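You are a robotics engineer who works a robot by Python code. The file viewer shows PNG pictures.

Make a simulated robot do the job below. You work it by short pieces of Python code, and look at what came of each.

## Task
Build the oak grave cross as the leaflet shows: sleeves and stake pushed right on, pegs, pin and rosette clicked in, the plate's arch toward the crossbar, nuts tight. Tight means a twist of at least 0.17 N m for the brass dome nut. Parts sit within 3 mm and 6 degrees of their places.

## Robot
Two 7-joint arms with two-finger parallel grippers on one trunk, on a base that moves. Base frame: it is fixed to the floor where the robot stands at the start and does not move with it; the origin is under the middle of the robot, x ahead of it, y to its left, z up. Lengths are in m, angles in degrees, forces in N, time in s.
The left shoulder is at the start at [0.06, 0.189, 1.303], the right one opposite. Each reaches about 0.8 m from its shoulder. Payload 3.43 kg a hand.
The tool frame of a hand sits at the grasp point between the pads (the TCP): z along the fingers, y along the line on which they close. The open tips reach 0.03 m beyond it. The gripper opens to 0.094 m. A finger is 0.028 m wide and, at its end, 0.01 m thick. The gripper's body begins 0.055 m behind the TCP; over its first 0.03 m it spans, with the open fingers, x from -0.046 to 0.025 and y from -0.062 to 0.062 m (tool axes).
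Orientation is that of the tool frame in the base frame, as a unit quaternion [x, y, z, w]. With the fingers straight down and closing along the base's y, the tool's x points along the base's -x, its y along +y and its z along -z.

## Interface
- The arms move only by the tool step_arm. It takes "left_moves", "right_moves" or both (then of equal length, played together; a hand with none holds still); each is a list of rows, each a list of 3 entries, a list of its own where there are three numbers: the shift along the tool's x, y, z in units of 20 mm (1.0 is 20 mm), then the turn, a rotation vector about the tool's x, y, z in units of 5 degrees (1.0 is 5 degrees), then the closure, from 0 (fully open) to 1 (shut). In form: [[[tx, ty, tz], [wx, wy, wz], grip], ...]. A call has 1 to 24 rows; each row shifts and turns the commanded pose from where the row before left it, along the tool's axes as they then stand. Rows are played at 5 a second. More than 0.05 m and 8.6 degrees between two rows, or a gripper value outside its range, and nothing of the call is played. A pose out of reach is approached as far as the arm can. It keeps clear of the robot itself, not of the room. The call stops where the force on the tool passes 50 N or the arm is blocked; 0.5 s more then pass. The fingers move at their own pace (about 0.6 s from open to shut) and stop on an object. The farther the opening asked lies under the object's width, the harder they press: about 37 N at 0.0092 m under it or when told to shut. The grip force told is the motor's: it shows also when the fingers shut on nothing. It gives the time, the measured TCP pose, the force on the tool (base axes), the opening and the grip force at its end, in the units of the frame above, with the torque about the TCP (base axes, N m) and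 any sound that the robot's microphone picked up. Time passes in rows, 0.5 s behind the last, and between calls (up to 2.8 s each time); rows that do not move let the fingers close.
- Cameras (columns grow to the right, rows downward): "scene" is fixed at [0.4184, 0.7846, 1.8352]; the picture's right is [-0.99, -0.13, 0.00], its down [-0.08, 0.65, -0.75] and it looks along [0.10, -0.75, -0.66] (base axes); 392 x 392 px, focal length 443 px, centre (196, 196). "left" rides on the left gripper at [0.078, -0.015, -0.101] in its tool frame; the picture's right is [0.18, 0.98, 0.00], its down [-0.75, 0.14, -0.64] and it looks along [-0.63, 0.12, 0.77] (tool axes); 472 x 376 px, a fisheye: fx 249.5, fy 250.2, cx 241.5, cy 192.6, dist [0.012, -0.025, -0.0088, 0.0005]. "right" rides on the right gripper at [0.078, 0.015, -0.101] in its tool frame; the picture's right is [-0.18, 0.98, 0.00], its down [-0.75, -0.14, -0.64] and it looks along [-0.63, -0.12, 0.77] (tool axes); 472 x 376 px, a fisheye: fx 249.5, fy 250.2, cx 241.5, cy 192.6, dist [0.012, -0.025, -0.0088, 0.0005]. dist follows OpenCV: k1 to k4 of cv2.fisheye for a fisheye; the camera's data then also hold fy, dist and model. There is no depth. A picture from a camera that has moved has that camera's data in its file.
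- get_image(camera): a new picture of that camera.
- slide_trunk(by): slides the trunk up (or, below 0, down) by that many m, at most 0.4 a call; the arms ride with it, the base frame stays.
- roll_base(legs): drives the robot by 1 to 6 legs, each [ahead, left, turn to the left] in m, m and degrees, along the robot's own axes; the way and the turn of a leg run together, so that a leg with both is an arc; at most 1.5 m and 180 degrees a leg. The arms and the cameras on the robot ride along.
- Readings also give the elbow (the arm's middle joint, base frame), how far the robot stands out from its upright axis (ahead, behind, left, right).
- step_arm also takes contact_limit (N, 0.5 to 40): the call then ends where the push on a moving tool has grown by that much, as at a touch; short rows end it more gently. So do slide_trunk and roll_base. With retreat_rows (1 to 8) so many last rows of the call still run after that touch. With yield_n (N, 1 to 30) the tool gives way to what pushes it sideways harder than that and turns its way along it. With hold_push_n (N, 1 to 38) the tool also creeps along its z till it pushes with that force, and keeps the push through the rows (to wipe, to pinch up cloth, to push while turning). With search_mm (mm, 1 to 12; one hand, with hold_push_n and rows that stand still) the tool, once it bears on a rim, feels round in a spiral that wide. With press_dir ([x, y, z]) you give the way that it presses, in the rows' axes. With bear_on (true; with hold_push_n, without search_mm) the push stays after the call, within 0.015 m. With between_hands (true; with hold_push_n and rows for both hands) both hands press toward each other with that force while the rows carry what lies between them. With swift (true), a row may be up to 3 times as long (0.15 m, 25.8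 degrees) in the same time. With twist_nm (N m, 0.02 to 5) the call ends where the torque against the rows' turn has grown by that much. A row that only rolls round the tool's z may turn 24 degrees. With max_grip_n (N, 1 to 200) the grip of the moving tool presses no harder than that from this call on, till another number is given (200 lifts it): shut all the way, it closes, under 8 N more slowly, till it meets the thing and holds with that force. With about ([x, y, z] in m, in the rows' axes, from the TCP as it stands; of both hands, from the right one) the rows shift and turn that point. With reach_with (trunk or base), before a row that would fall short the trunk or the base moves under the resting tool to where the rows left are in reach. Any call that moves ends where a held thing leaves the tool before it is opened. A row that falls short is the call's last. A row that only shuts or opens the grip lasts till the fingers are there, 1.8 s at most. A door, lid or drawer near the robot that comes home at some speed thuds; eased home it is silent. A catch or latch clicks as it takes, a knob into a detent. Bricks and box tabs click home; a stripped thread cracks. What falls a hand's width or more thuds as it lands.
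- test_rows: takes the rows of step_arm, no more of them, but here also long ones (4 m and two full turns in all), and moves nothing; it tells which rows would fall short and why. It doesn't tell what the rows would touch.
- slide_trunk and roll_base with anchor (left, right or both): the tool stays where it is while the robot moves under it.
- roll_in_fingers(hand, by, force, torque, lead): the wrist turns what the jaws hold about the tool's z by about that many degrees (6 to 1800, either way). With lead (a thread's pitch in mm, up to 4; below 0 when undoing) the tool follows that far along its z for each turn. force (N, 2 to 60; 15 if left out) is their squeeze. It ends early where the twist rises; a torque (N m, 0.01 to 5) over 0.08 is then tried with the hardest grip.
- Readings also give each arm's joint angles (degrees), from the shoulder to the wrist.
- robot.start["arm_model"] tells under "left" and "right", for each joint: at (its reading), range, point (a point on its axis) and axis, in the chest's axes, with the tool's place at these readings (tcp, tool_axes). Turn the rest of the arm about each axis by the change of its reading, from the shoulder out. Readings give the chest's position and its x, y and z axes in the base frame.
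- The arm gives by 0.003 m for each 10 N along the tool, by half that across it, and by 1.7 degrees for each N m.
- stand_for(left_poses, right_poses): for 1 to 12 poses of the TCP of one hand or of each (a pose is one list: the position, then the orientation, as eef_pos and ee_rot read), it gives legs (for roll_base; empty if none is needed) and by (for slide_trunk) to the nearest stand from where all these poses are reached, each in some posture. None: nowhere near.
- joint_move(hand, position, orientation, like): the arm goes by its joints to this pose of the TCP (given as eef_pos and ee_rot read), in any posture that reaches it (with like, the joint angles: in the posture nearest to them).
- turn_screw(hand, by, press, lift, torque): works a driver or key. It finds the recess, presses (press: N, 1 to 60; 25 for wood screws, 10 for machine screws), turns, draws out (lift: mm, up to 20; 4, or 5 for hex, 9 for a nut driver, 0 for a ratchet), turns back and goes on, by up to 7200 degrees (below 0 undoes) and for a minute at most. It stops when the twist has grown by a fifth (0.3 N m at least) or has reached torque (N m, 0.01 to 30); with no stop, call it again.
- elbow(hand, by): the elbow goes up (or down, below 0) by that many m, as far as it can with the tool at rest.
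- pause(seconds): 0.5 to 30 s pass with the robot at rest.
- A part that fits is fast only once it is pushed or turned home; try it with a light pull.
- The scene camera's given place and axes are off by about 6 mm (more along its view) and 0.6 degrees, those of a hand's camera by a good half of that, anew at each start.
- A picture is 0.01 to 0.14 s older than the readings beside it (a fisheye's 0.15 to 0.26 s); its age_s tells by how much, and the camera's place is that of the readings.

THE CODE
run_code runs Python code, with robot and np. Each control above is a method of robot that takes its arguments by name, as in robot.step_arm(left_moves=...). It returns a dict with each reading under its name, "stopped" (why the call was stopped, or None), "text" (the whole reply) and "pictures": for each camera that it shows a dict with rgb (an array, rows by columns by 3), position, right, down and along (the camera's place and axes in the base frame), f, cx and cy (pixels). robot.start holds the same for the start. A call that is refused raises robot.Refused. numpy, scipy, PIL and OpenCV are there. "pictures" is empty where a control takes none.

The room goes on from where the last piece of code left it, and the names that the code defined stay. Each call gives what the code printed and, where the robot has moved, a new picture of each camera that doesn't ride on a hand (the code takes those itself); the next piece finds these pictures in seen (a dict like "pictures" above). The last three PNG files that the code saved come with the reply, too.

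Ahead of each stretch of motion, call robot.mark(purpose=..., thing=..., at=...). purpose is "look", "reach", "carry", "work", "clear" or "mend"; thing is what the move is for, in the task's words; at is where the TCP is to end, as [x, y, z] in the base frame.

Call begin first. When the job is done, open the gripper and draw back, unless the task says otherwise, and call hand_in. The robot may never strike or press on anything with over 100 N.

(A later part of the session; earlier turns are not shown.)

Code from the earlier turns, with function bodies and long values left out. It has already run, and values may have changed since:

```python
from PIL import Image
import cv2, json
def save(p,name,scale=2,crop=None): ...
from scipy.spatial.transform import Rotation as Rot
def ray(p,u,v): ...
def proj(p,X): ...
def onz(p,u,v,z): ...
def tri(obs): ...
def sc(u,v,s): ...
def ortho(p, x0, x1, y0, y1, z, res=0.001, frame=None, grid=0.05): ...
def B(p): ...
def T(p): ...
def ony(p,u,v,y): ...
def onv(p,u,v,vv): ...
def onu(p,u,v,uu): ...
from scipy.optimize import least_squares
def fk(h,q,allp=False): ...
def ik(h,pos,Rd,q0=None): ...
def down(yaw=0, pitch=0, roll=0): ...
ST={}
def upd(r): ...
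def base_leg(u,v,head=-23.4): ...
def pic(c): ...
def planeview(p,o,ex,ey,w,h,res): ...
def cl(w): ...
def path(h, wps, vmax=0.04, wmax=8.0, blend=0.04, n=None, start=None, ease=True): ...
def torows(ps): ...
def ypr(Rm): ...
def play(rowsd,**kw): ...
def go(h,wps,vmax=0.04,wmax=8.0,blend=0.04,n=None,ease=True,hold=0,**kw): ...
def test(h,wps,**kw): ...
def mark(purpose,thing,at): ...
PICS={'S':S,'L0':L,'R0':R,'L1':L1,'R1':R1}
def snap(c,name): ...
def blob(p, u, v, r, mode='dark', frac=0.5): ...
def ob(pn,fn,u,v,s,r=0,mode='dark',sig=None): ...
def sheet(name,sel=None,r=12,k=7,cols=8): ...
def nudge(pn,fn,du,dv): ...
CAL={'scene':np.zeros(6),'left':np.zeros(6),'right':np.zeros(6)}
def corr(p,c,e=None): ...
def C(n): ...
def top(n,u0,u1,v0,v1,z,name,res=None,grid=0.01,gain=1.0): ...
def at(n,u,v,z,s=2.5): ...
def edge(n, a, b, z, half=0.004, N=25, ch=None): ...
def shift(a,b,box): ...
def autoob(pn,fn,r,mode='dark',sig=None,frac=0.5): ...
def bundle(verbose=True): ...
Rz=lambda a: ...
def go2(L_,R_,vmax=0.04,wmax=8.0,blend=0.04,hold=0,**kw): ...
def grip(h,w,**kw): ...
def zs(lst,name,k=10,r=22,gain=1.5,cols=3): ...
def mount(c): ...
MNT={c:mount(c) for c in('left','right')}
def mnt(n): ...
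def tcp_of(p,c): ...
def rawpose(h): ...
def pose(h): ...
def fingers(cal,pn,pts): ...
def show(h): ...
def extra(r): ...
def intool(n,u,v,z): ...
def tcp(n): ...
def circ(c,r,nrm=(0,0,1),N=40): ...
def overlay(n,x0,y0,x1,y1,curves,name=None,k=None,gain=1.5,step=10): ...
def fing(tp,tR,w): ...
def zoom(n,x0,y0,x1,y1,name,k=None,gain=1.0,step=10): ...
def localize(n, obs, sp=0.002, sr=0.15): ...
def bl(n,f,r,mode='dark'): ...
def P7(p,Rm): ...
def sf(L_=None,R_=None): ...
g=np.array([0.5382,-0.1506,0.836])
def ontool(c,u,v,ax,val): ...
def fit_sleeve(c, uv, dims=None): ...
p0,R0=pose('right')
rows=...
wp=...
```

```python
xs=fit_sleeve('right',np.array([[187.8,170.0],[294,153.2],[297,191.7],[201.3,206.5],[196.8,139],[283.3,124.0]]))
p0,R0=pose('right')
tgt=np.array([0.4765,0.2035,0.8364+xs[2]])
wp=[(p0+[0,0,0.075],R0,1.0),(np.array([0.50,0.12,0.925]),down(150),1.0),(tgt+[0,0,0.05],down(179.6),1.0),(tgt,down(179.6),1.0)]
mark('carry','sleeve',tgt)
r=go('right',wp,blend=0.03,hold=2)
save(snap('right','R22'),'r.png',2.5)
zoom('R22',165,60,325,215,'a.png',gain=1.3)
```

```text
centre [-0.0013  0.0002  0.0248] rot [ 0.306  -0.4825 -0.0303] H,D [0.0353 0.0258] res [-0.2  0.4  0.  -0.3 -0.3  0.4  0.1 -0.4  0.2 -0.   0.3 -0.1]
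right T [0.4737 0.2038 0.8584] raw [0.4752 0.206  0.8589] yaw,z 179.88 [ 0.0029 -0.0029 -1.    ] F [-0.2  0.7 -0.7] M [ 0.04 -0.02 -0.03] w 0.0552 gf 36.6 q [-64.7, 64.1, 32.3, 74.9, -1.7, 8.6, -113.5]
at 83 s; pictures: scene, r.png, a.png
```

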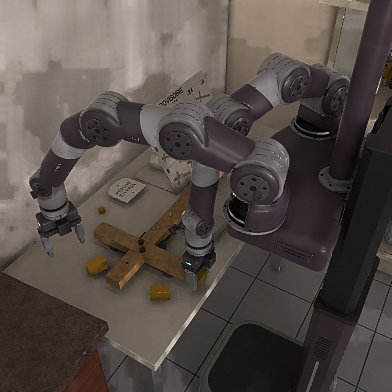

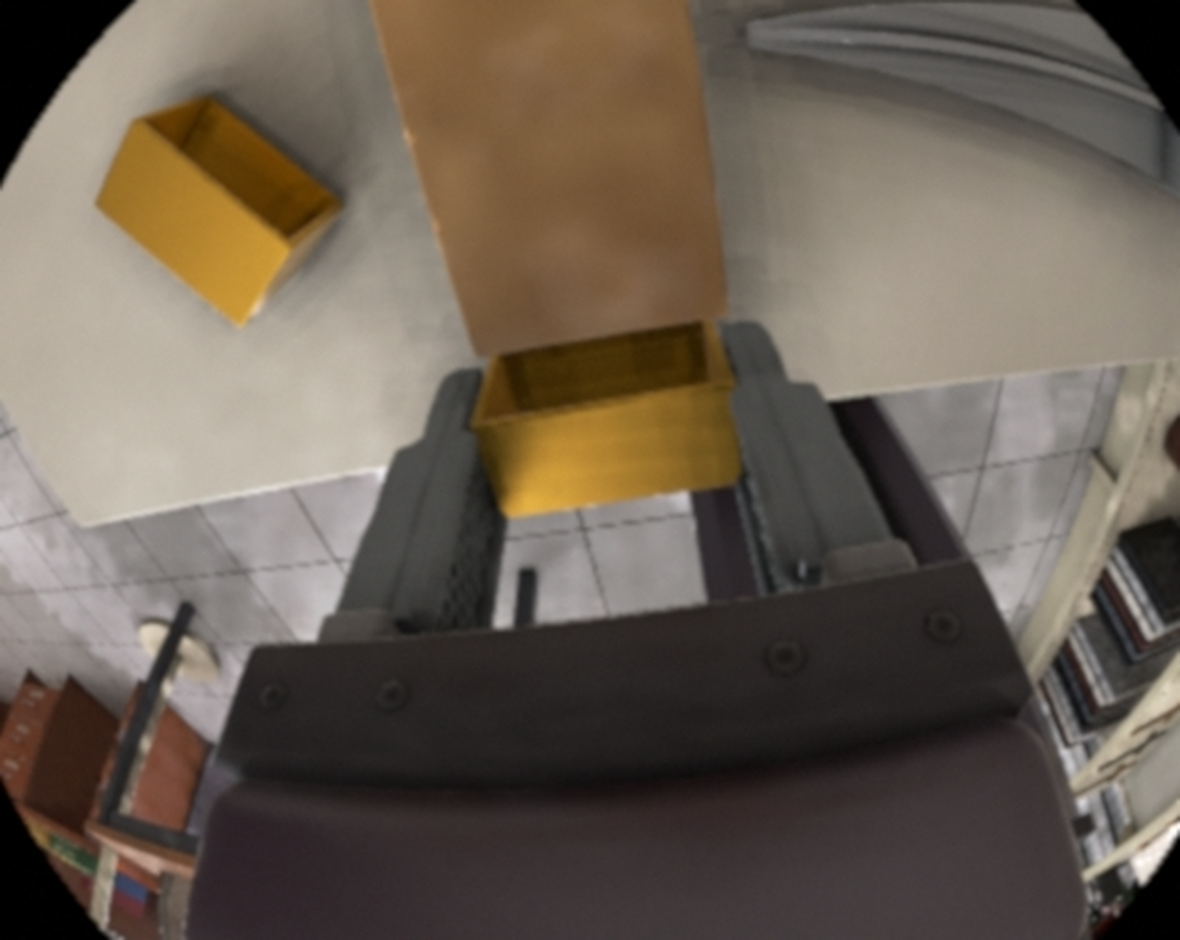

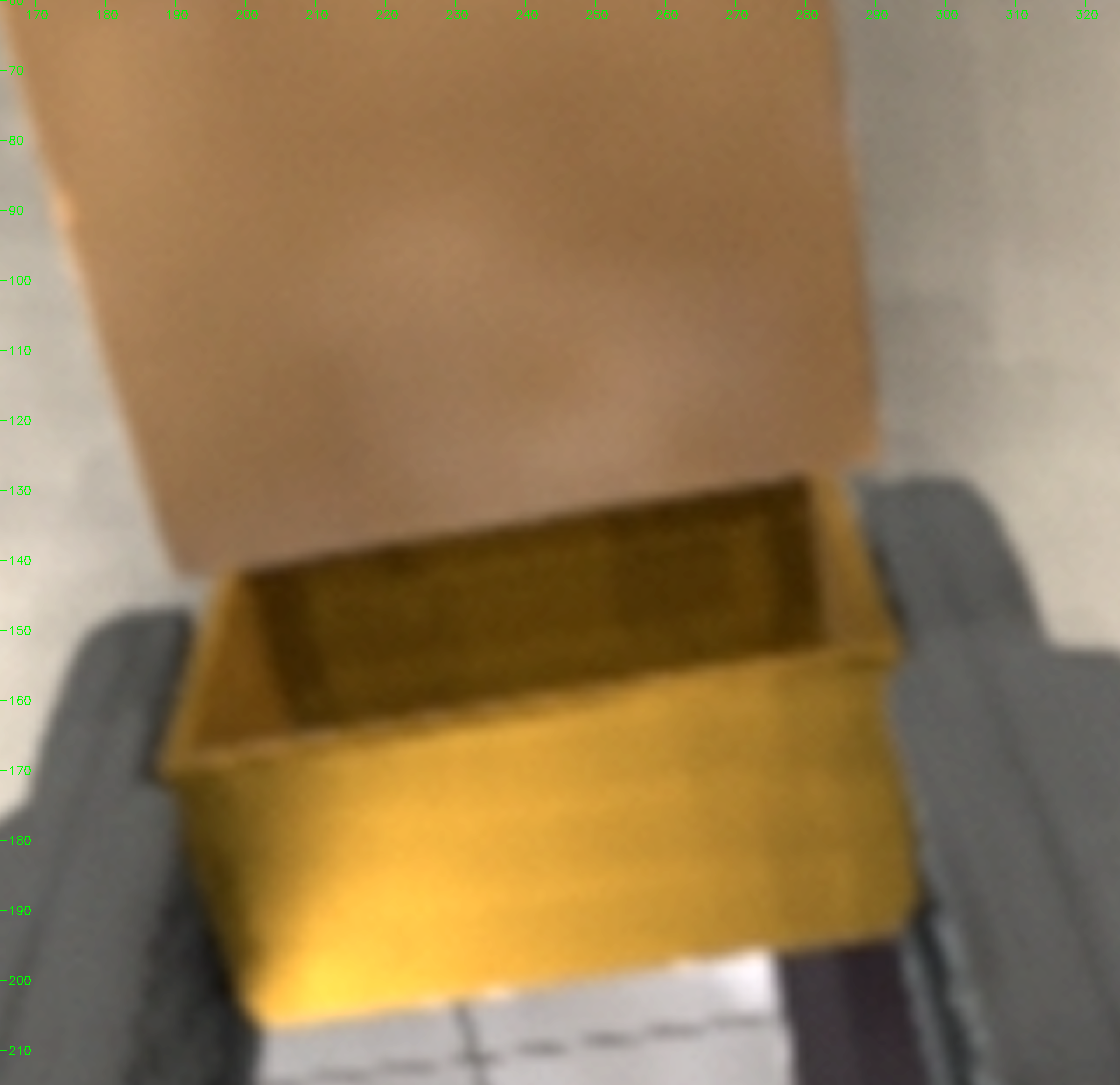

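```python
def toolpic(n):
    p=PICS[n]; q=corr(MNT[p['cam']],CAL[p['cam']]); q['rgb']=p['rgb']; return q
def edge_t(n,a,b,z,half=0.003,N=25,ch=(1,0,-1)):
    p=toolpic(n); a=np.array(a,float); b=np.array(b,float); d=(b-a)/np.linalg.norm(b-a); nr=np.array([-d[1],d[0]])
    ts=np.linspace(0,1,N); os=np.arange(-half,half,0.00005)
    pts=a+ts[:,None,None]*(b-a)+os[None,:,None]*nr
    pts=np.concatenate([pts,np.full(pts.shape[:2]+(1,),z)],-1)
    uv=proj(p,pts).astype(np.float32)
    im=cv2.remap(p['rgb'].astype(np.float32),uv[...,0],uv[...,1],cv2.INTER_CUBIC)
    im=cv2.GaussianBlur(im,(0,0),sigmaX=6,sigmaY=0.6)
    g=np.gradient(im,axis=1); g=np.linalg.norm(g,axis=-1) if ch is None else np.abs(g@np.array(ch,float))
    o=os[np.argmax(g[:,5:-5],1)+5]; m=np.ones(N,bool)
    for _ in range(4):
        c=np.polyfit(ts[m],o[m],1); e=o-np.polyval(c,ts); m=np.abs(e)<max(3*np.median(np.abs(e)),0.0001)
    return a+nr*c[1],b+nr*(c[0]+c[1]),round(float(np.std(e[m])*1000),2)
def wood(n,x0,x1,z,y0=0.0,ch=(1,0,-1)):
    for _ in range(3):
        l=edge_t(n,(x0,y0-0.025),(x1,y0-0.025),z,ch=ch); r=edge_t(n,(x0,y0+0.025),(x1,y0+0.025),z,ch=ch)
        w0,w1=r[0][1]-l[0][1],r[1][1]-l[1][1]; cz=toolpic(n)['position'][2]; y0=(l[0][1]+r[0][1]+l[1][1]+r[1][1])/4
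        z=cz+(z-cz)*0.05/((w0+w1)/2)
    ya,yb=(l[0][1]+r[0][1])/2,(l[1][1]+r[1][1])/2
    print('top z %.4f  y at x0 %.4f  angle about tool z %.2f  widths %.4f %.4f'%(z,ya,np.degrees(np.arctan2(yb-ya,x1-x0)),w0,w1),l[2],r[2])
    return z,ya,np.degrees(np.arctan2(yb-ya,x1-x0))
z,y,a=wood('R22',0.03,0.078,0.007)
z2,y2,a2=wood('R22',0.03,0.078,0.007,ch=None)
print('end',intool('R22',240,134.8,z),intool('R22',190.5,143,z),intool('R22',291.2,126.3,z))
print('sleeve centre',xs[:3],'wood top should be at',xs[2]-0.015)
for nme,(u,v) in dict(b1=(135,121),b2=(97,203),b3=(240,325),b4=(291,243)).items(): print(nme,at('R22',u,v,0.835))
```

```text
top z 0.0091  y at x0 0.0029  angle about tool z 0.39  widths 0.0499 0.0501 0.06 0.07
top z -0.0021  y at x0 0.0025  angle about tool z -2.05  widths 0.0481 0.0522 0.44 0.07
end [0.0255 0.0031 0.0091] [ 0.026  -0.0217  0.0091] [0.0258 0.028  0.0091]
sleeve centre [-0.0013  0.0002  0.0248] wood top should be at 0.009820024114698074
b1 [0.5749 0.2919 0.835 ]
b2 [0.5619 0.313  0.835 ]
b3 [0.5161 0.2847 0.835 ]
b4 [0.5306 0.2625 0.835 ]
at 83 s; pictures: none, as the robot has not moved
```

```python
def rt(ax,deg): return Rot.from_euler(ax,deg,degrees=True).as_matrix()
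p0,R0=pose('right'); yaw0=ypr(R0)[0]
Rn=down(yaw0-0.39)
b=p0+R0@np.array([0,0.0026,-0.0012]); ex=Rn[:,0]
mark('work','sleeve',b+ex*0.038)
r=go('right',[(b+ex*0.006,Rn,1.0),(b+ex*0.040,Rn,1.0)],vmax=0.003,blend=0.001,ease=False,contact_limit=6)
print('travel',(pose('right')[0]-p0)@ex)
snap('right','R23'); zoom('R23',165,60,325,215,'a.png',gain=1.3)
```

```text
right T [0.5135 0.1997 0.8622] raw [0.5135 0.2015 0.8617] yaw,z 179.54 [-0.0004 -0.0026 -1.    ] F [-2.7  0.5 -0.9] M [0.04 0.06 0.07] w 0.0552 gf 37.0 q [-59.2, 65.6, 30.3, 72.5, -0.4, 11.7, -119.9]
travel 0.03988923756299619
at 86 s; pictures: scene, a.png
```

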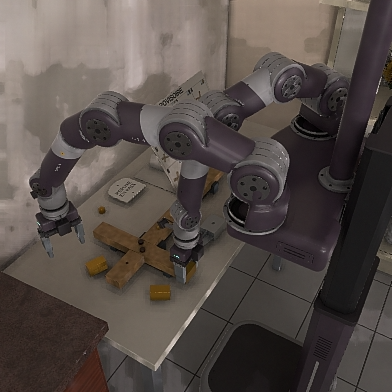

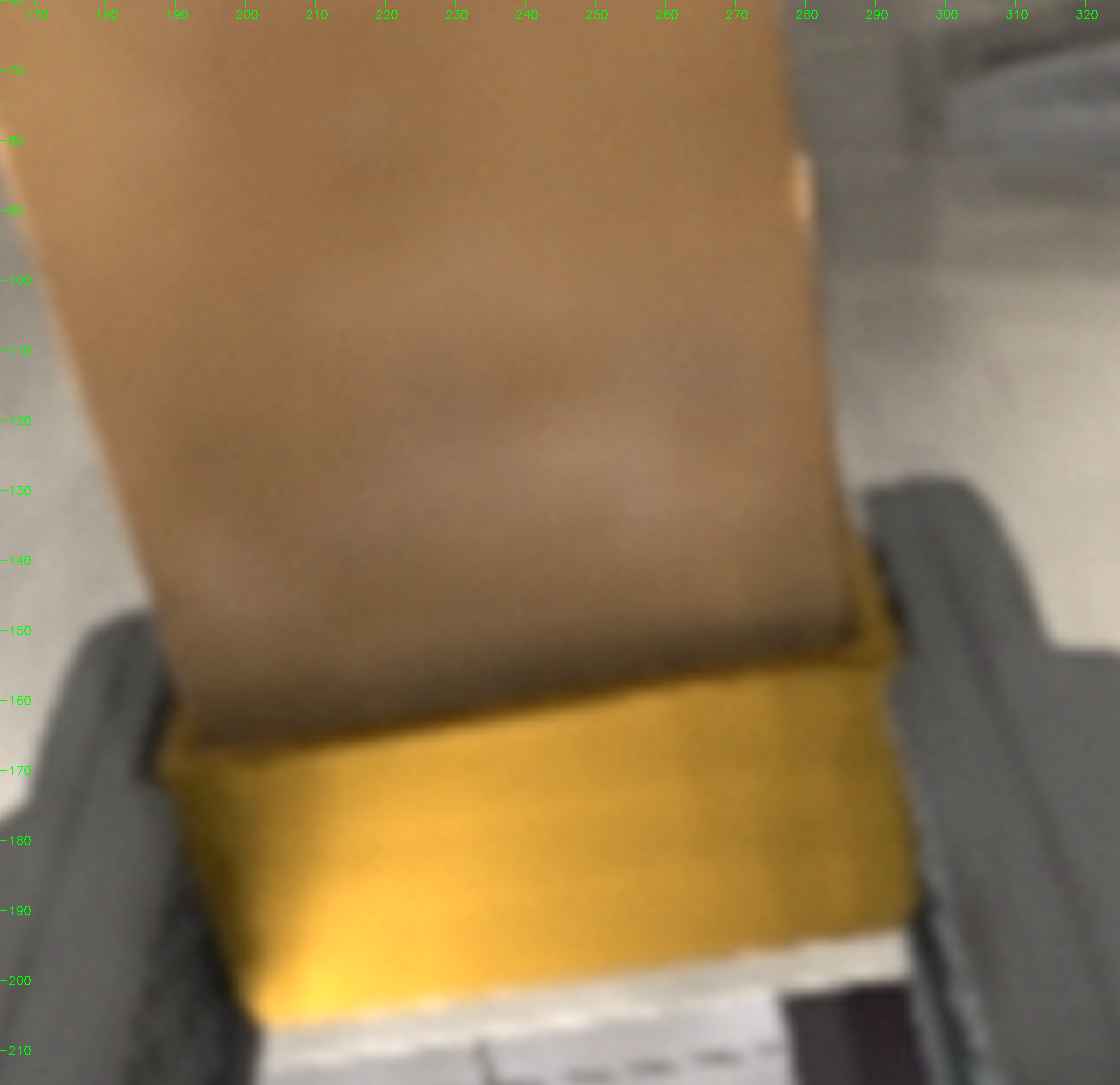

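```python
p0,R0=pose('right'); ex=R0[:,0]
mark('work','sleeve',p0+ex*0.002)
r=go('right',[(p0+ex*0.009,R0,1.0)],vmax=0.0015,ease=False,contact_limit=22)
print('travel',(pose('right')[0]-p0)@ex)
save(snap('right','R24'),'r.png',2.5); snap('left','L19')
for a,b in (('L18','L19'),):
    print(a,b,'sleeve',np.round(shift(a,b,(265,85,340,145))[0],2),'end',np.round(shift(a,b,(355,20,435,75))[0],2),'pegs',np.round(shift(a,b,(370,160,420,210))[0],2))
```

```text
right T [0.5149 0.2012 0.8615] raw [0.5135 0.2007 0.8604] yaw,z 179.45 [-0.0051 -0.0015 -1.    ] F [-21.8   4.8   0.9] M [0.12 0.26 0.  ] w 0.0552 gf 36.7 q [-58.3, 66.0, 30.0, 72.0, 1.6, 12.2, -122.8]
travel 0.0014015510330272713
L18 L19 sleeve [ 0.76 -2.19] end [ 0.31 -3.58] pegs [ 0.92 -2.92]
at 88 s; pictures: scene, r.png
```

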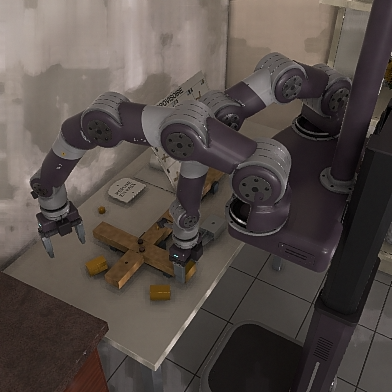

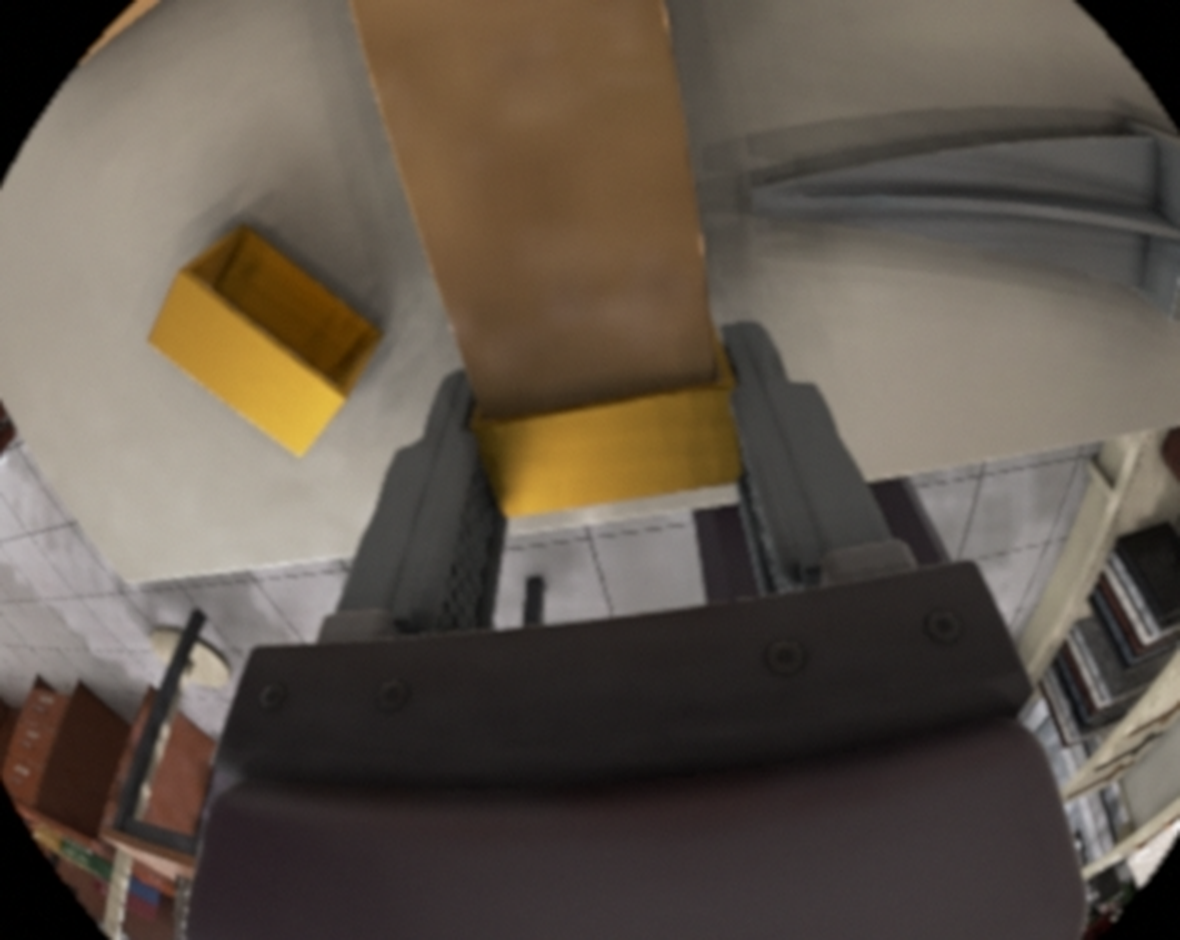

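```python
p0,R0=pose('right'); ex=R0[:,0]
mark('work','sleeve',p0-ex*0.002)
r=go('right',[(p0-ex*0.0115,R0,1.0)],vmax=0.004,ease=False,hold=2)
print('travel',(pose('right')[0]-p0)@ex,T(ST['right_mean force']))
snap('right','R25'); snap('left','L20')
for a,b in (('L18','L20'),):
    print(a,b,'sleeve',np.round(shift(a,b,(265,85,340,145))[0],2),'end',np.round(shift(a,b,(355,20,435,75))[0],2),'pegs',np.round(shift(a,b,(370,160,420,210))[0],2))
print('wood',shift('R24','R25',(170,30,270,140)),'other sleeve',shift('R24','R25',(55,85,160,190)))
```

```text
right T [0.51   0.2008 0.862 ] raw [0.5098 0.2022 0.8606] yaw,z 179.38 [ 0.0032  0.0001 -1.    ] F [-0.2 -0.5 -1.6] M [0.01 0.01 0.07] w 0.0552 gf 37.2 q [-59.6, 65.2, 30.7, 72.8, -1.3, 11.1, -118.5]
travel -0.0049600791017402005 [-0.2161  0.2225 -1.48  ]
L18 L20 sleeve [1.06 0.03] end [ 0.7  -1.33] pegs [ 0.73 -0.9 ]
wood ((-0.2835342322057812, -1.472950760742691), 0.4232735605239868) other sleeve ((0.25514232508208323, -1.7469413904488036), 1.0342938298224094)
at 89 s; pictures: scene
```

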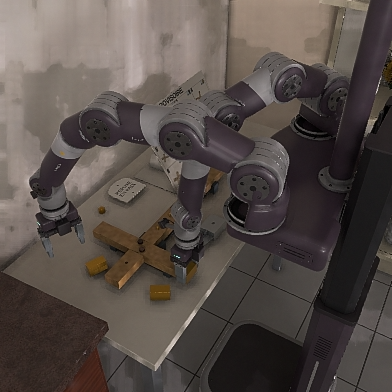

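```python
def track(a,b,box,s=8):
    A=PICS[a]['rgb'][box[1]:box[3],box[0]:box[2]].astype(np.float32); x0,y0=max(box[0]-s,0),max(box[1]-s,0)
    Bb=PICS[b]['rgb'][y0:box[3]+s,x0:box[2]+s].astype(np.float32)
    k=4; A=cv2.resize(A,None,fx=k,fy=k,interpolation=cv2.INTER_CUBIC); Bb=cv2.resize(Bb,None,fx=k,fy=k,interpolation=cv2.INTER_CUBIC)
    m=cv2.matchTemplate(cv2.GaussianBlur(Bb,(0,0),3),cv2.GaussianBlur(A,(0,0),3),cv2.TM_CCOEFF_NORMED); _,mx,_,loc=cv2.minMaxLoc(m)
    return (loc[0]/k+x0-box[0],loc[1]/k+y0-box[1],round(mx,3))
for a,b in (('R23','R24'),('R24','R25'),('R23','R25')):
    print(a,b,'sleeveB',track(a,b,(55,85,160,190)),'tip',track(a,b,(292,65,330,95)),'wood',track(a,b,(185,30,260,130)),'held',track(a,b,(205,150,285,210)))
for a,b in (('L18','L19'),('L18','L20')):
    print(a,b,'sleeve',track(a,b,(268,88,338,143)),'end',track(a,b,(360,28,430,60)),'pegs',track(a,b,(375,165,415,205)))
def enh(n):
    a=PICS[n]['rgb'][10:215,140:320].astype(np.float32); a=cv2.GaussianBlur(a,(0,0),0.8); return cv2.resize(np.clip((a-60)*2.2,0,255).astype(np.uint8),None,fx=2.6,fy=2.6,interpolation=cv2.INTER_CUBIC)
Image.fromarray(np.hstack([enh(n) for n in('R23','R24','R25')])).save('a.png')
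```

```text
R23 R24 sleeveB (0.25, 2.5, 0.998) tip (-0.25, 3.5, 0.942) wood (-1.0, -0.25, 0.963) held (0.0, 0.25, 0.994)
R24 R25 sleeveB (0.0, -2.0, 0.998) tip (0.25, -2.25, 0.901) wood (0.75, -2.25, 0.937) held (0.25, 0.0, 0.994)
R23 R25 sleeveB (0.25, 0.75, 0.999) tip (0.25, 1.25, 0.965) wood (-0.5, -2.0, 0.961) held (0.25, 0.25, 0.996)
L18 L19 sleeve (0.0, -2.5, 0.988) end (0.0, -3.75, 0.982) pegs (1.0, -3.0, 0.991)
L18 L20 sleeve (0.25, 0.25, 0.993) end (0.75, -1.25, 0.976) pegs (0.75, -1.0, 0.992)
at 89 s; pictures: a.png
```

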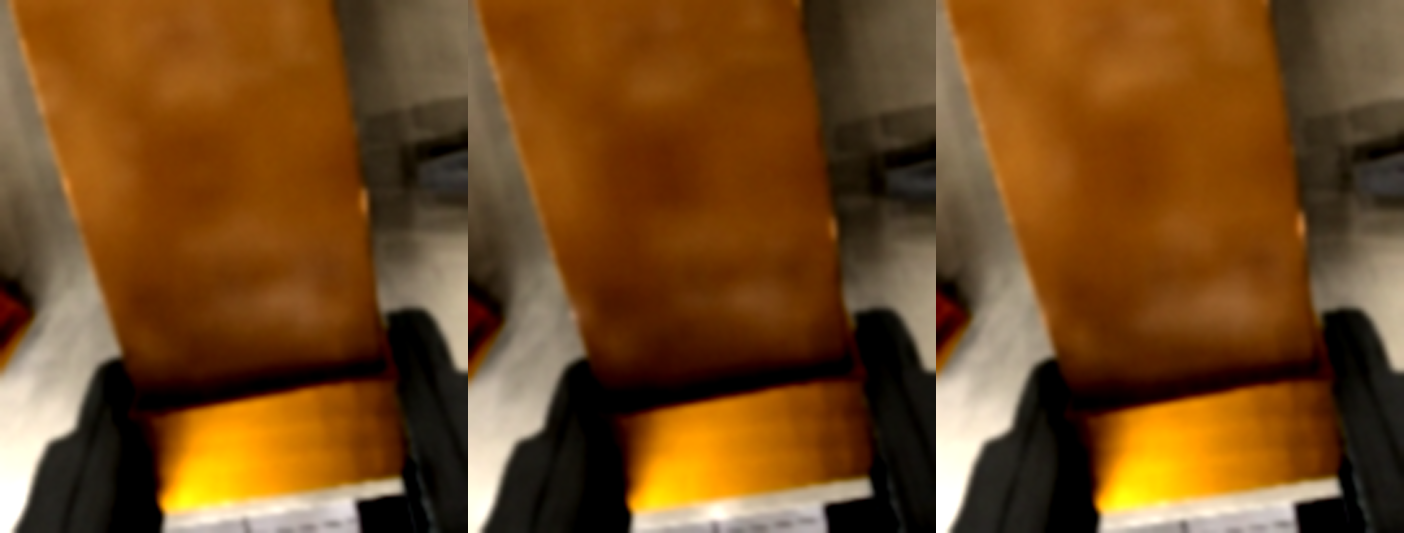

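```python
def rect_t(n,x0,x1,y0,y1,z,res=0.0002):
    p=toolpic(n); xs_=np.arange(x0,x1,res); ys=np.arange(y0,y1,res); Xg,Yg=np.meshgrid(xs_,ys,indexing='ij')
    uv=proj(p,np.stack([Xg,Yg,np.full_like(Xg,z)],-1)).astype(np.float32)
    return cv2.remap(p['rgb'],uv[...,0],uv[...,1],cv2.INTER_CUBIC)
def hp(a):
    a=a.astype(np.float32); g=(a[...,0]-a[...,2]*0.9); return cv2.GaussianBlur(g,(0,0),5)-cv2.GaussianBlur(g,(0,0),25)
def grain(na,xa,nb,xb,L=0.035,ch=(1,0,-1)):
    za,ya,_=wood(na,0.03,0.078,0.009,ch=ch); zb,yb,_=wood(nb,0.03,0.078,0.009,ch=ch)
    A=hp(rect_t(na,xa-0.01,xa+L+0.01,ya-0.022,ya+0.022,za))[50:-50,10:-10]; Bb=hp(rect_t(nb,0.012,0.082,yb-0.022,yb+0.022,zb))[:,10:-10]
    m=cv2.matchTemplate(Bb,A,cv2.TM_CCOEFF_NORMED)[:,0]; i=int(np.argmax(m)); print(na,nb,'moved',round(0.012+i*0.0002-xa,4),'score',m[i]); return 0.012+i*0.0002-xa
for nb in ('R23','R24','R25'): grain('R22',0.056,nb,0,L=0.022)
ims=[np.clip((rect_t(n,0.0,0.085,-0.035,0.035,0.009,0.00015).astype(float)-50)*2,0,255).astype(np.uint8) for n in('R22','R24','R25')]
Image.fromarray(np.hstack(ims)).save('a.png')
```

```text
top z 0.0091  y at x0 0.0029  angle about tool z 0.41  widths 0.0499 0.0501 0.03 0.06
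top z 0.0108  y at x0 0.0000  angle about tool z -0.17  widths 0.0500 0.0500 0.04 0.05
R22 R23 moved -0.0392 score 0.6084361
top z 0.0091  y at x0 0.0029  angle about tool z 0.41  widths 0.0499 0.0501 0.03 0.06
top z 0.0104  y at x0 -0.0003  angle about tool z -0.25  widths 0.0499 0.0501 0.05 0.06
R22 R24 moved -0.0394 score 0.6920696
top z 0.0091  y at x0 0.0029  angle about tool z 0.41  widths 0.0499 0.0501 0.03 0.06
top z 0.0105  y at x0 -0.0004  angle about tool z 0.15  widths 0.0500 0.0500 0.05 0.05
R22 R25 moved -0.0368 score 0.5646893
at 89 s; pictures: a.png
```

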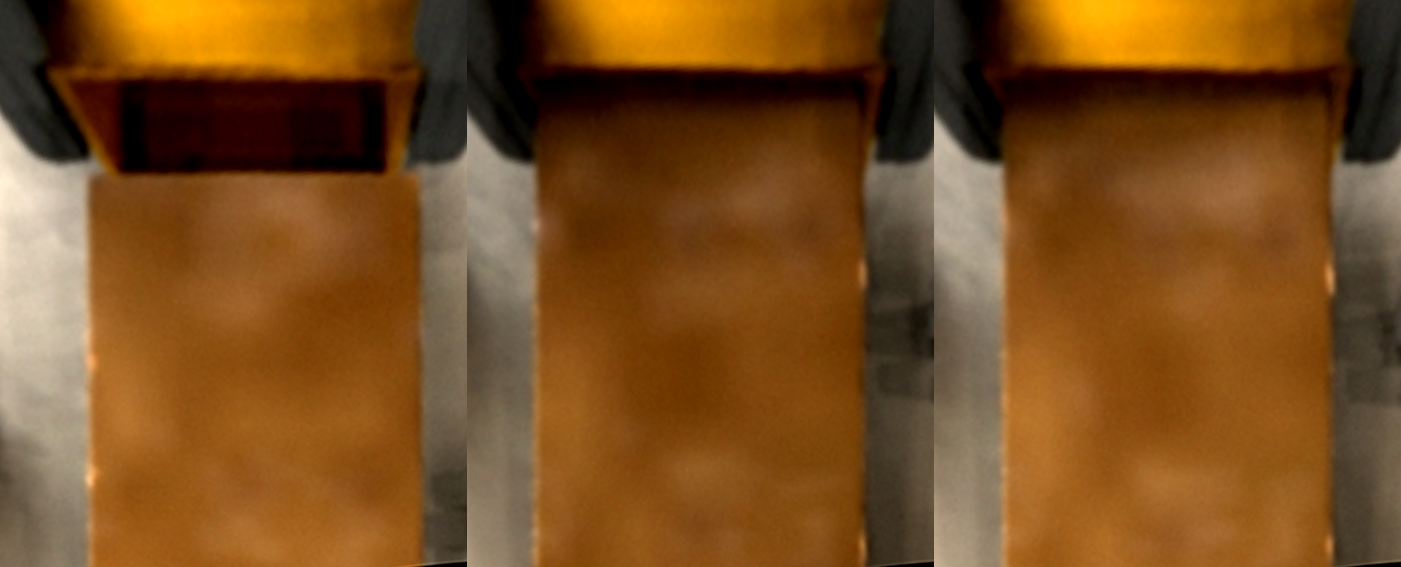

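```python
p0,R0=pose('right'); ex=R0[:,0]
mark('work','sleeve',p0+ex*0.003)
r=go('right',[(p0+ex*0.011,R0,1.0)],vmax=0.003,ease=False,hold=1)
snap('right','R26'); grain('R22',0.056,'R26',0,L=0.022)
p0,R0=pose('right')
r=go('right',[(p0-ex*0.004,R0,1.0)],vmax=0.004,ease=False)
```

```text
right T [0.515  0.2003 0.8622] raw [0.5149 0.2015 0.8605] yaw,z 179.56 [-0.0073 -0.0017 -1.    ] F [-21.2   4.2  -0.5] M [ 0.07  0.32 -0.03] w 0.0552 gf 37.0 q [-58.3, 66.0, 30.0, 71.9, 1.7, 12.3, -122.8]
top z 0.0091  y at x0 0.0029  angle about tool z 0.41  widths 0.0499 0.0501 0.03 0.06
top z 0.0103  y at x0 -0.0003  angle about tool z -0.15  widths 0.0499 0.0501 0.05 0.04
R22 R26 moved -0.0388 score 0.6315828
right T [0.5152 0.2007 0.863 ] raw [0.5148 0.2015 0.8605] yaw,z 179.49 [-0.0049 -0.002  -1.    ] F [-13.1   2.7  -0.3] M [ 0.02  0.24 -0.02] w 0.0552 gf 37.5 q [-58.6, 65.8, 30.2, 72.2, 0.9, 12.0, -121.7]
at 90 s; pictures: scene
```

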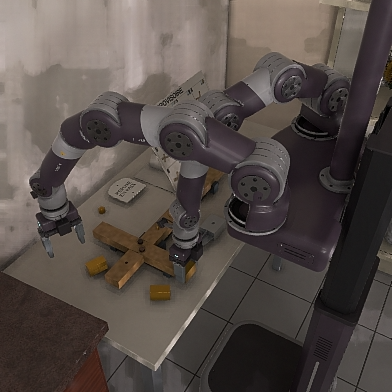

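```python
p0,R0=pose('right'); ex=R0[:,0]
mark('clear','sleeve',p0+[0,0,0.06])
rows=torows(path('right',[(p0-ex*0.004,R0,1.0)],vmax=0.004,ease=False))+[[[0,0,0],[0,0,0],cl(0.066)]]*2
play({'right':rows})
snap('right','R27')
p0,R0=pose('right')
Rw=[(p0+[0,0,0.07],R0,cl(0.067)),(np.array([0.55,-0.012,1.02]),down(87),cl(0.078))]
Lw=[(np.array([0.7624,0.307,0.98]),down(154.5),cl(0.074))]
test('right',Rw)
mark('reach','sleeve',Lw[-1][0])
r=go2(Lw,Rw,hold=1)
save(snap('right','R28'),'r.png',2.5); save(snap('left','L21'),'l.png',2.5)
```

```text
right T [0.5151 0.201  0.8613] raw [0.5146 0.2019 0.8607] yaw,z 179.25 [ 0.0024  0.0024 -1.    ] F [-0.2 -0.7  0. ] M [-0.   -0.02 -0.03] w 0.0666 gf 0.1 q [-59.0, 65.5, 30.5, 72.5, -0.5, 11.4, -119.9]
every row is in reach
left T [0.7621 0.3058 0.9811] raw [0.7643 0.3056 0.9811] yaw,z 154.45 [ 0.0026 -0.0022 -1.    ] F [0.2 0.4 0.7] M [ 0.    0.   -0.01] w 0.0747 gf 0.0 q [7.6, 54.7, 18.8, 77.8, 0.3, 28.4, 146.6]
right T [ 0.5499 -0.0129  1.02  ] raw [ 0.5499 -0.0121  1.0191] yaw,z 87.06 [-0.0041 -0.0018 -1.    ] F [ 0.1 -0.2  0.2] M [ 0.04  0.01 -0.02] w 0.078 gf 0.0 q [-27.1, 22.4, 40.1, 114.9, -1.5, 2.7, -58.5]
at 96 s; pictures: scene, r.png, l.png
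```

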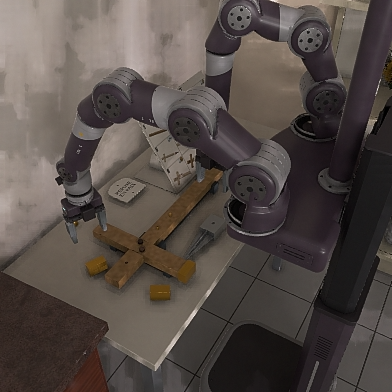

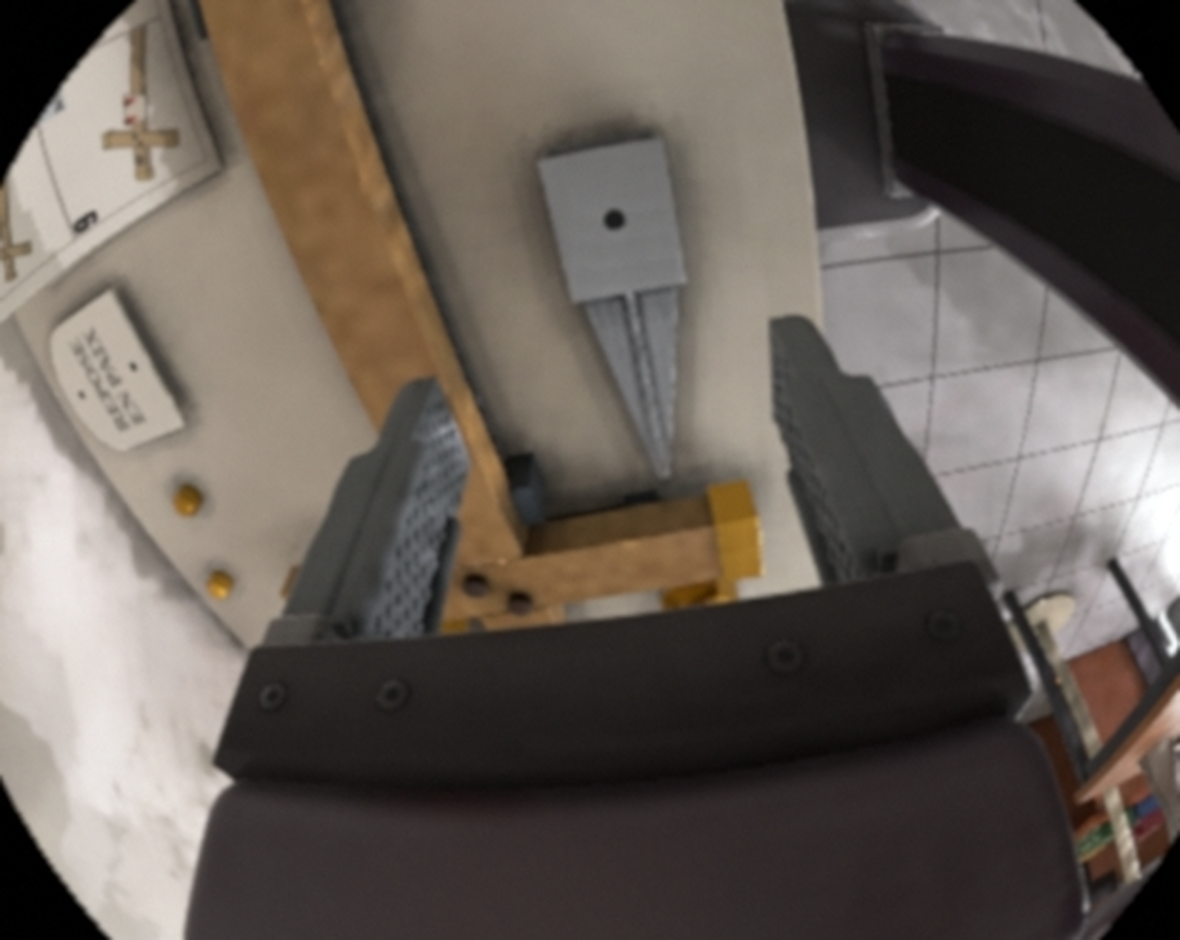

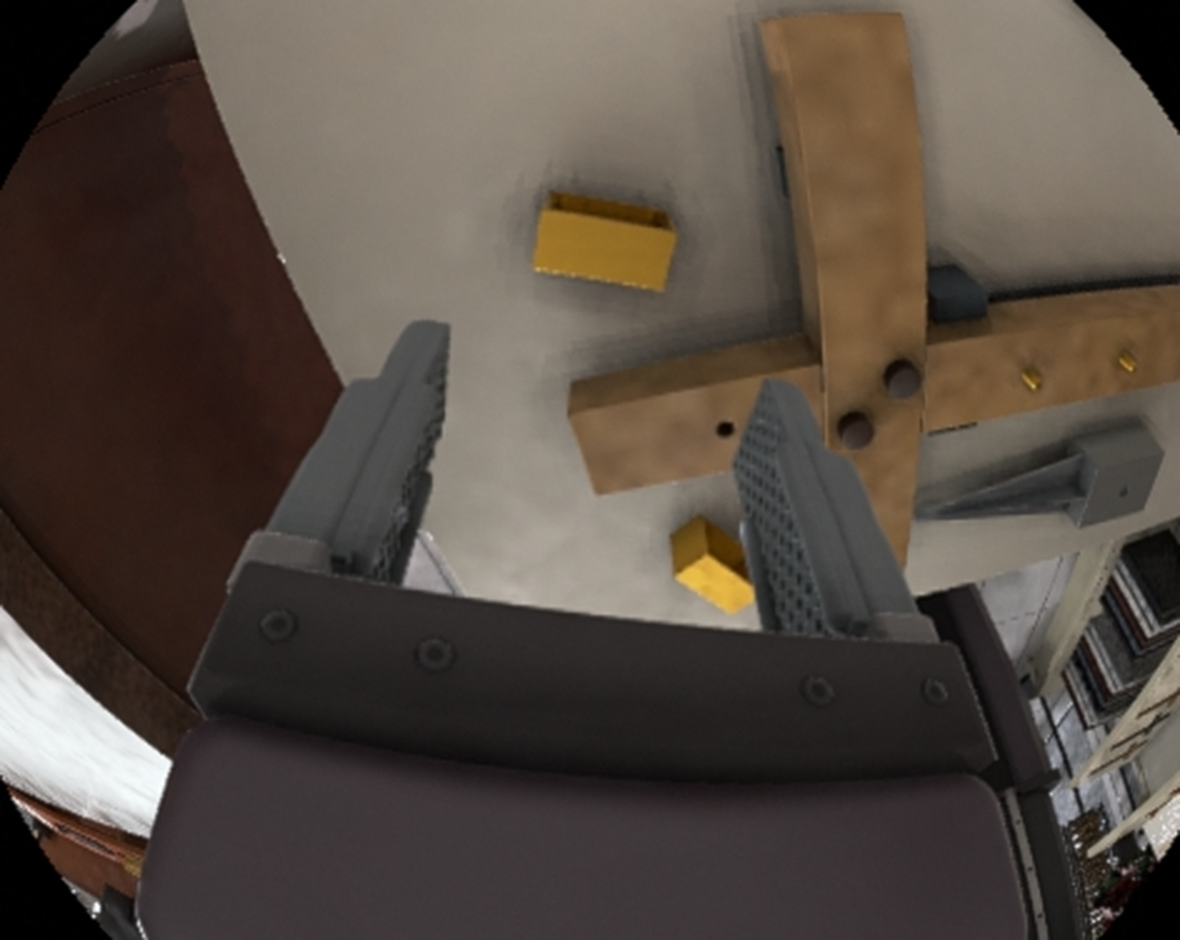

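```python
mark('reach','sleeve',[0.7624,0.307,0.881])
r=upd(robot.slide_trunk(by=-0.10)); extra(r); show('left'); show('right')
snap('left','L22'); save(snap('right','R29'),'r.png',2.5)
top('L22',0.71,0.82,0.255,0.365,0.835,'a.png',res=0.00011,grid=0.005)
test('left',[([0.7624,0.307,0.91],down(154)),([0.83,0.23,0.92],down(30)),([0.866,0.202,0.91],down(0)),([0.866,0.202,0.86],down(0))])
```

```text
left T [0.7621 0.3053 0.8823] raw [0.7645 0.3049 0.8824] yaw,z 154.38 [ 0.0027 -0.0012 -1.    ] F [ 0.  -0.5 -0.4] M [ 0.05 -0.02 -0.01] w 0.0747 gf 0.2 q [7.6, 54.5, 18.9, 77.9, 0.3, 28.5, 146.6]
right T [ 0.551  -0.0125  0.9209] raw [ 0.5491 -0.0108  0.9195] yaw,z 86.92 [-0.0033 -0.002  -1.    ] F [ 0.2  0.2 -0.2] M [0.02 0.01 0.03] w 0.078 gf 0.0 q [-27.1, 21.5, 41.1, 114.3, -0.9, 3.2, -59.1]
every row is in reach
at 97 s; pictures: scene, r.png, a.png
```

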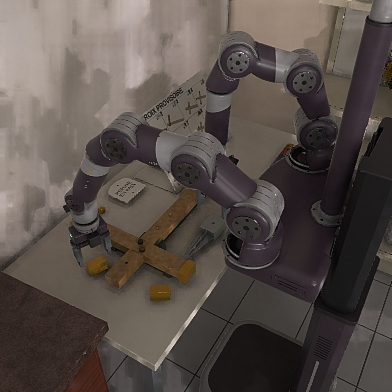

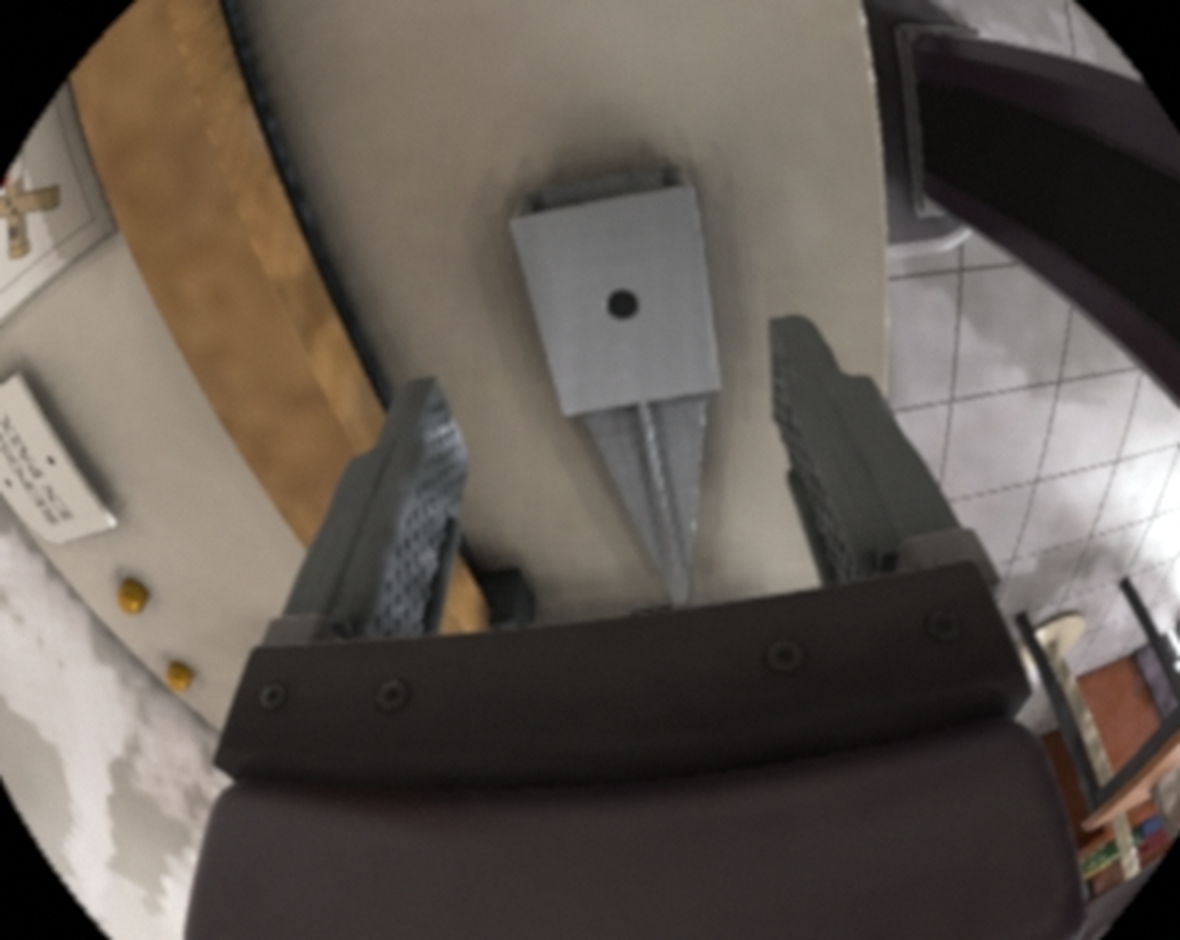

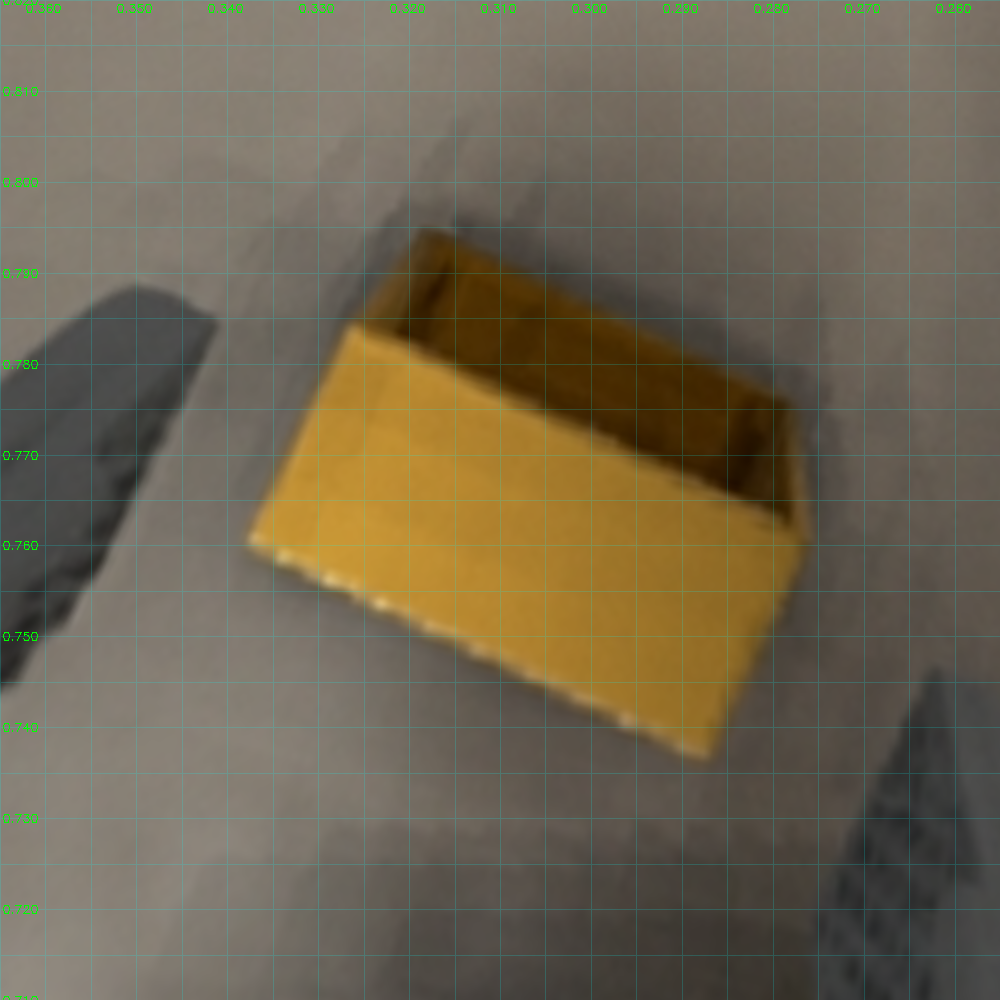

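```python
g=np.array([0.7605,0.3069,0.843])
mark('reach','sleeve',g)
go('left',[(g,down(155.1),cl(0.07))],vmax=0.02)
grip('left',None)
snap('left','L23')
assert 0.053<ST['left_grip_width']<0.057
p0,R0=pose('left')
tgt=np.array([0.866,0.2022,0.8612])
wp=[(p0+[0,0,0.07],R0,1.0),(np.array([0.845,0.225,0.92]),down(25),1.0),(tgt+[0,0,0.045],down(-0.4),1.0),(tgt,down(-0.4),1.0)]
mark('carry','sleeve',tgt)
r=go('left',wp,blend=0.03,hold=2)
save(snap('left','L24'),'l.png',2.5)
zoom('L23',165,105,325,225,'a.png',gain=1.3,k=8); zoom('L24',165,105,325,225,'b.png',gain=1.3,k=8)
```

```text
left T [0.7617 0.3065 0.8414] raw [0.7623 0.3064 0.8431] yaw,z 155.18 [-0.0019  0.0034 -1.    ] F [-0.4 -0.1 -0.2] M [ 0.02 -0.02 -0.03] w 0.0703 gf 0.1 q [7.7, 60.3, 19.5, 74.0, -0.5, 26.1, 148.1]
left T [0.7619 0.3066 0.8413] raw [0.7625 0.3065 0.843 ] yaw,z 155.18 [-0.0031  0.0028 -1.    ] F [ 0.7 -0.   0.3] M [ 0.02 -0.01  0.  ] w 0.0553 gf 37.4 q [7.7, 60.4, 19.4, 73.9, -0.4, 26.3, 148.0]
left T [0.867  0.2043 0.8615] raw [0.8662 0.2023 0.8624] yaw,z -0.21 [ 0.0018  0.0039 -1.    ] F [ 0.3  0.  -1.9] M [0.02 0.03 0.02] w 0.0553 gf 37.1 q [-4.6, 80.7, 4.4, 43.0, -0.3, 51.7, 4.6]
at 105 s; pictures: scene, l.png, a.png, b.png
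```

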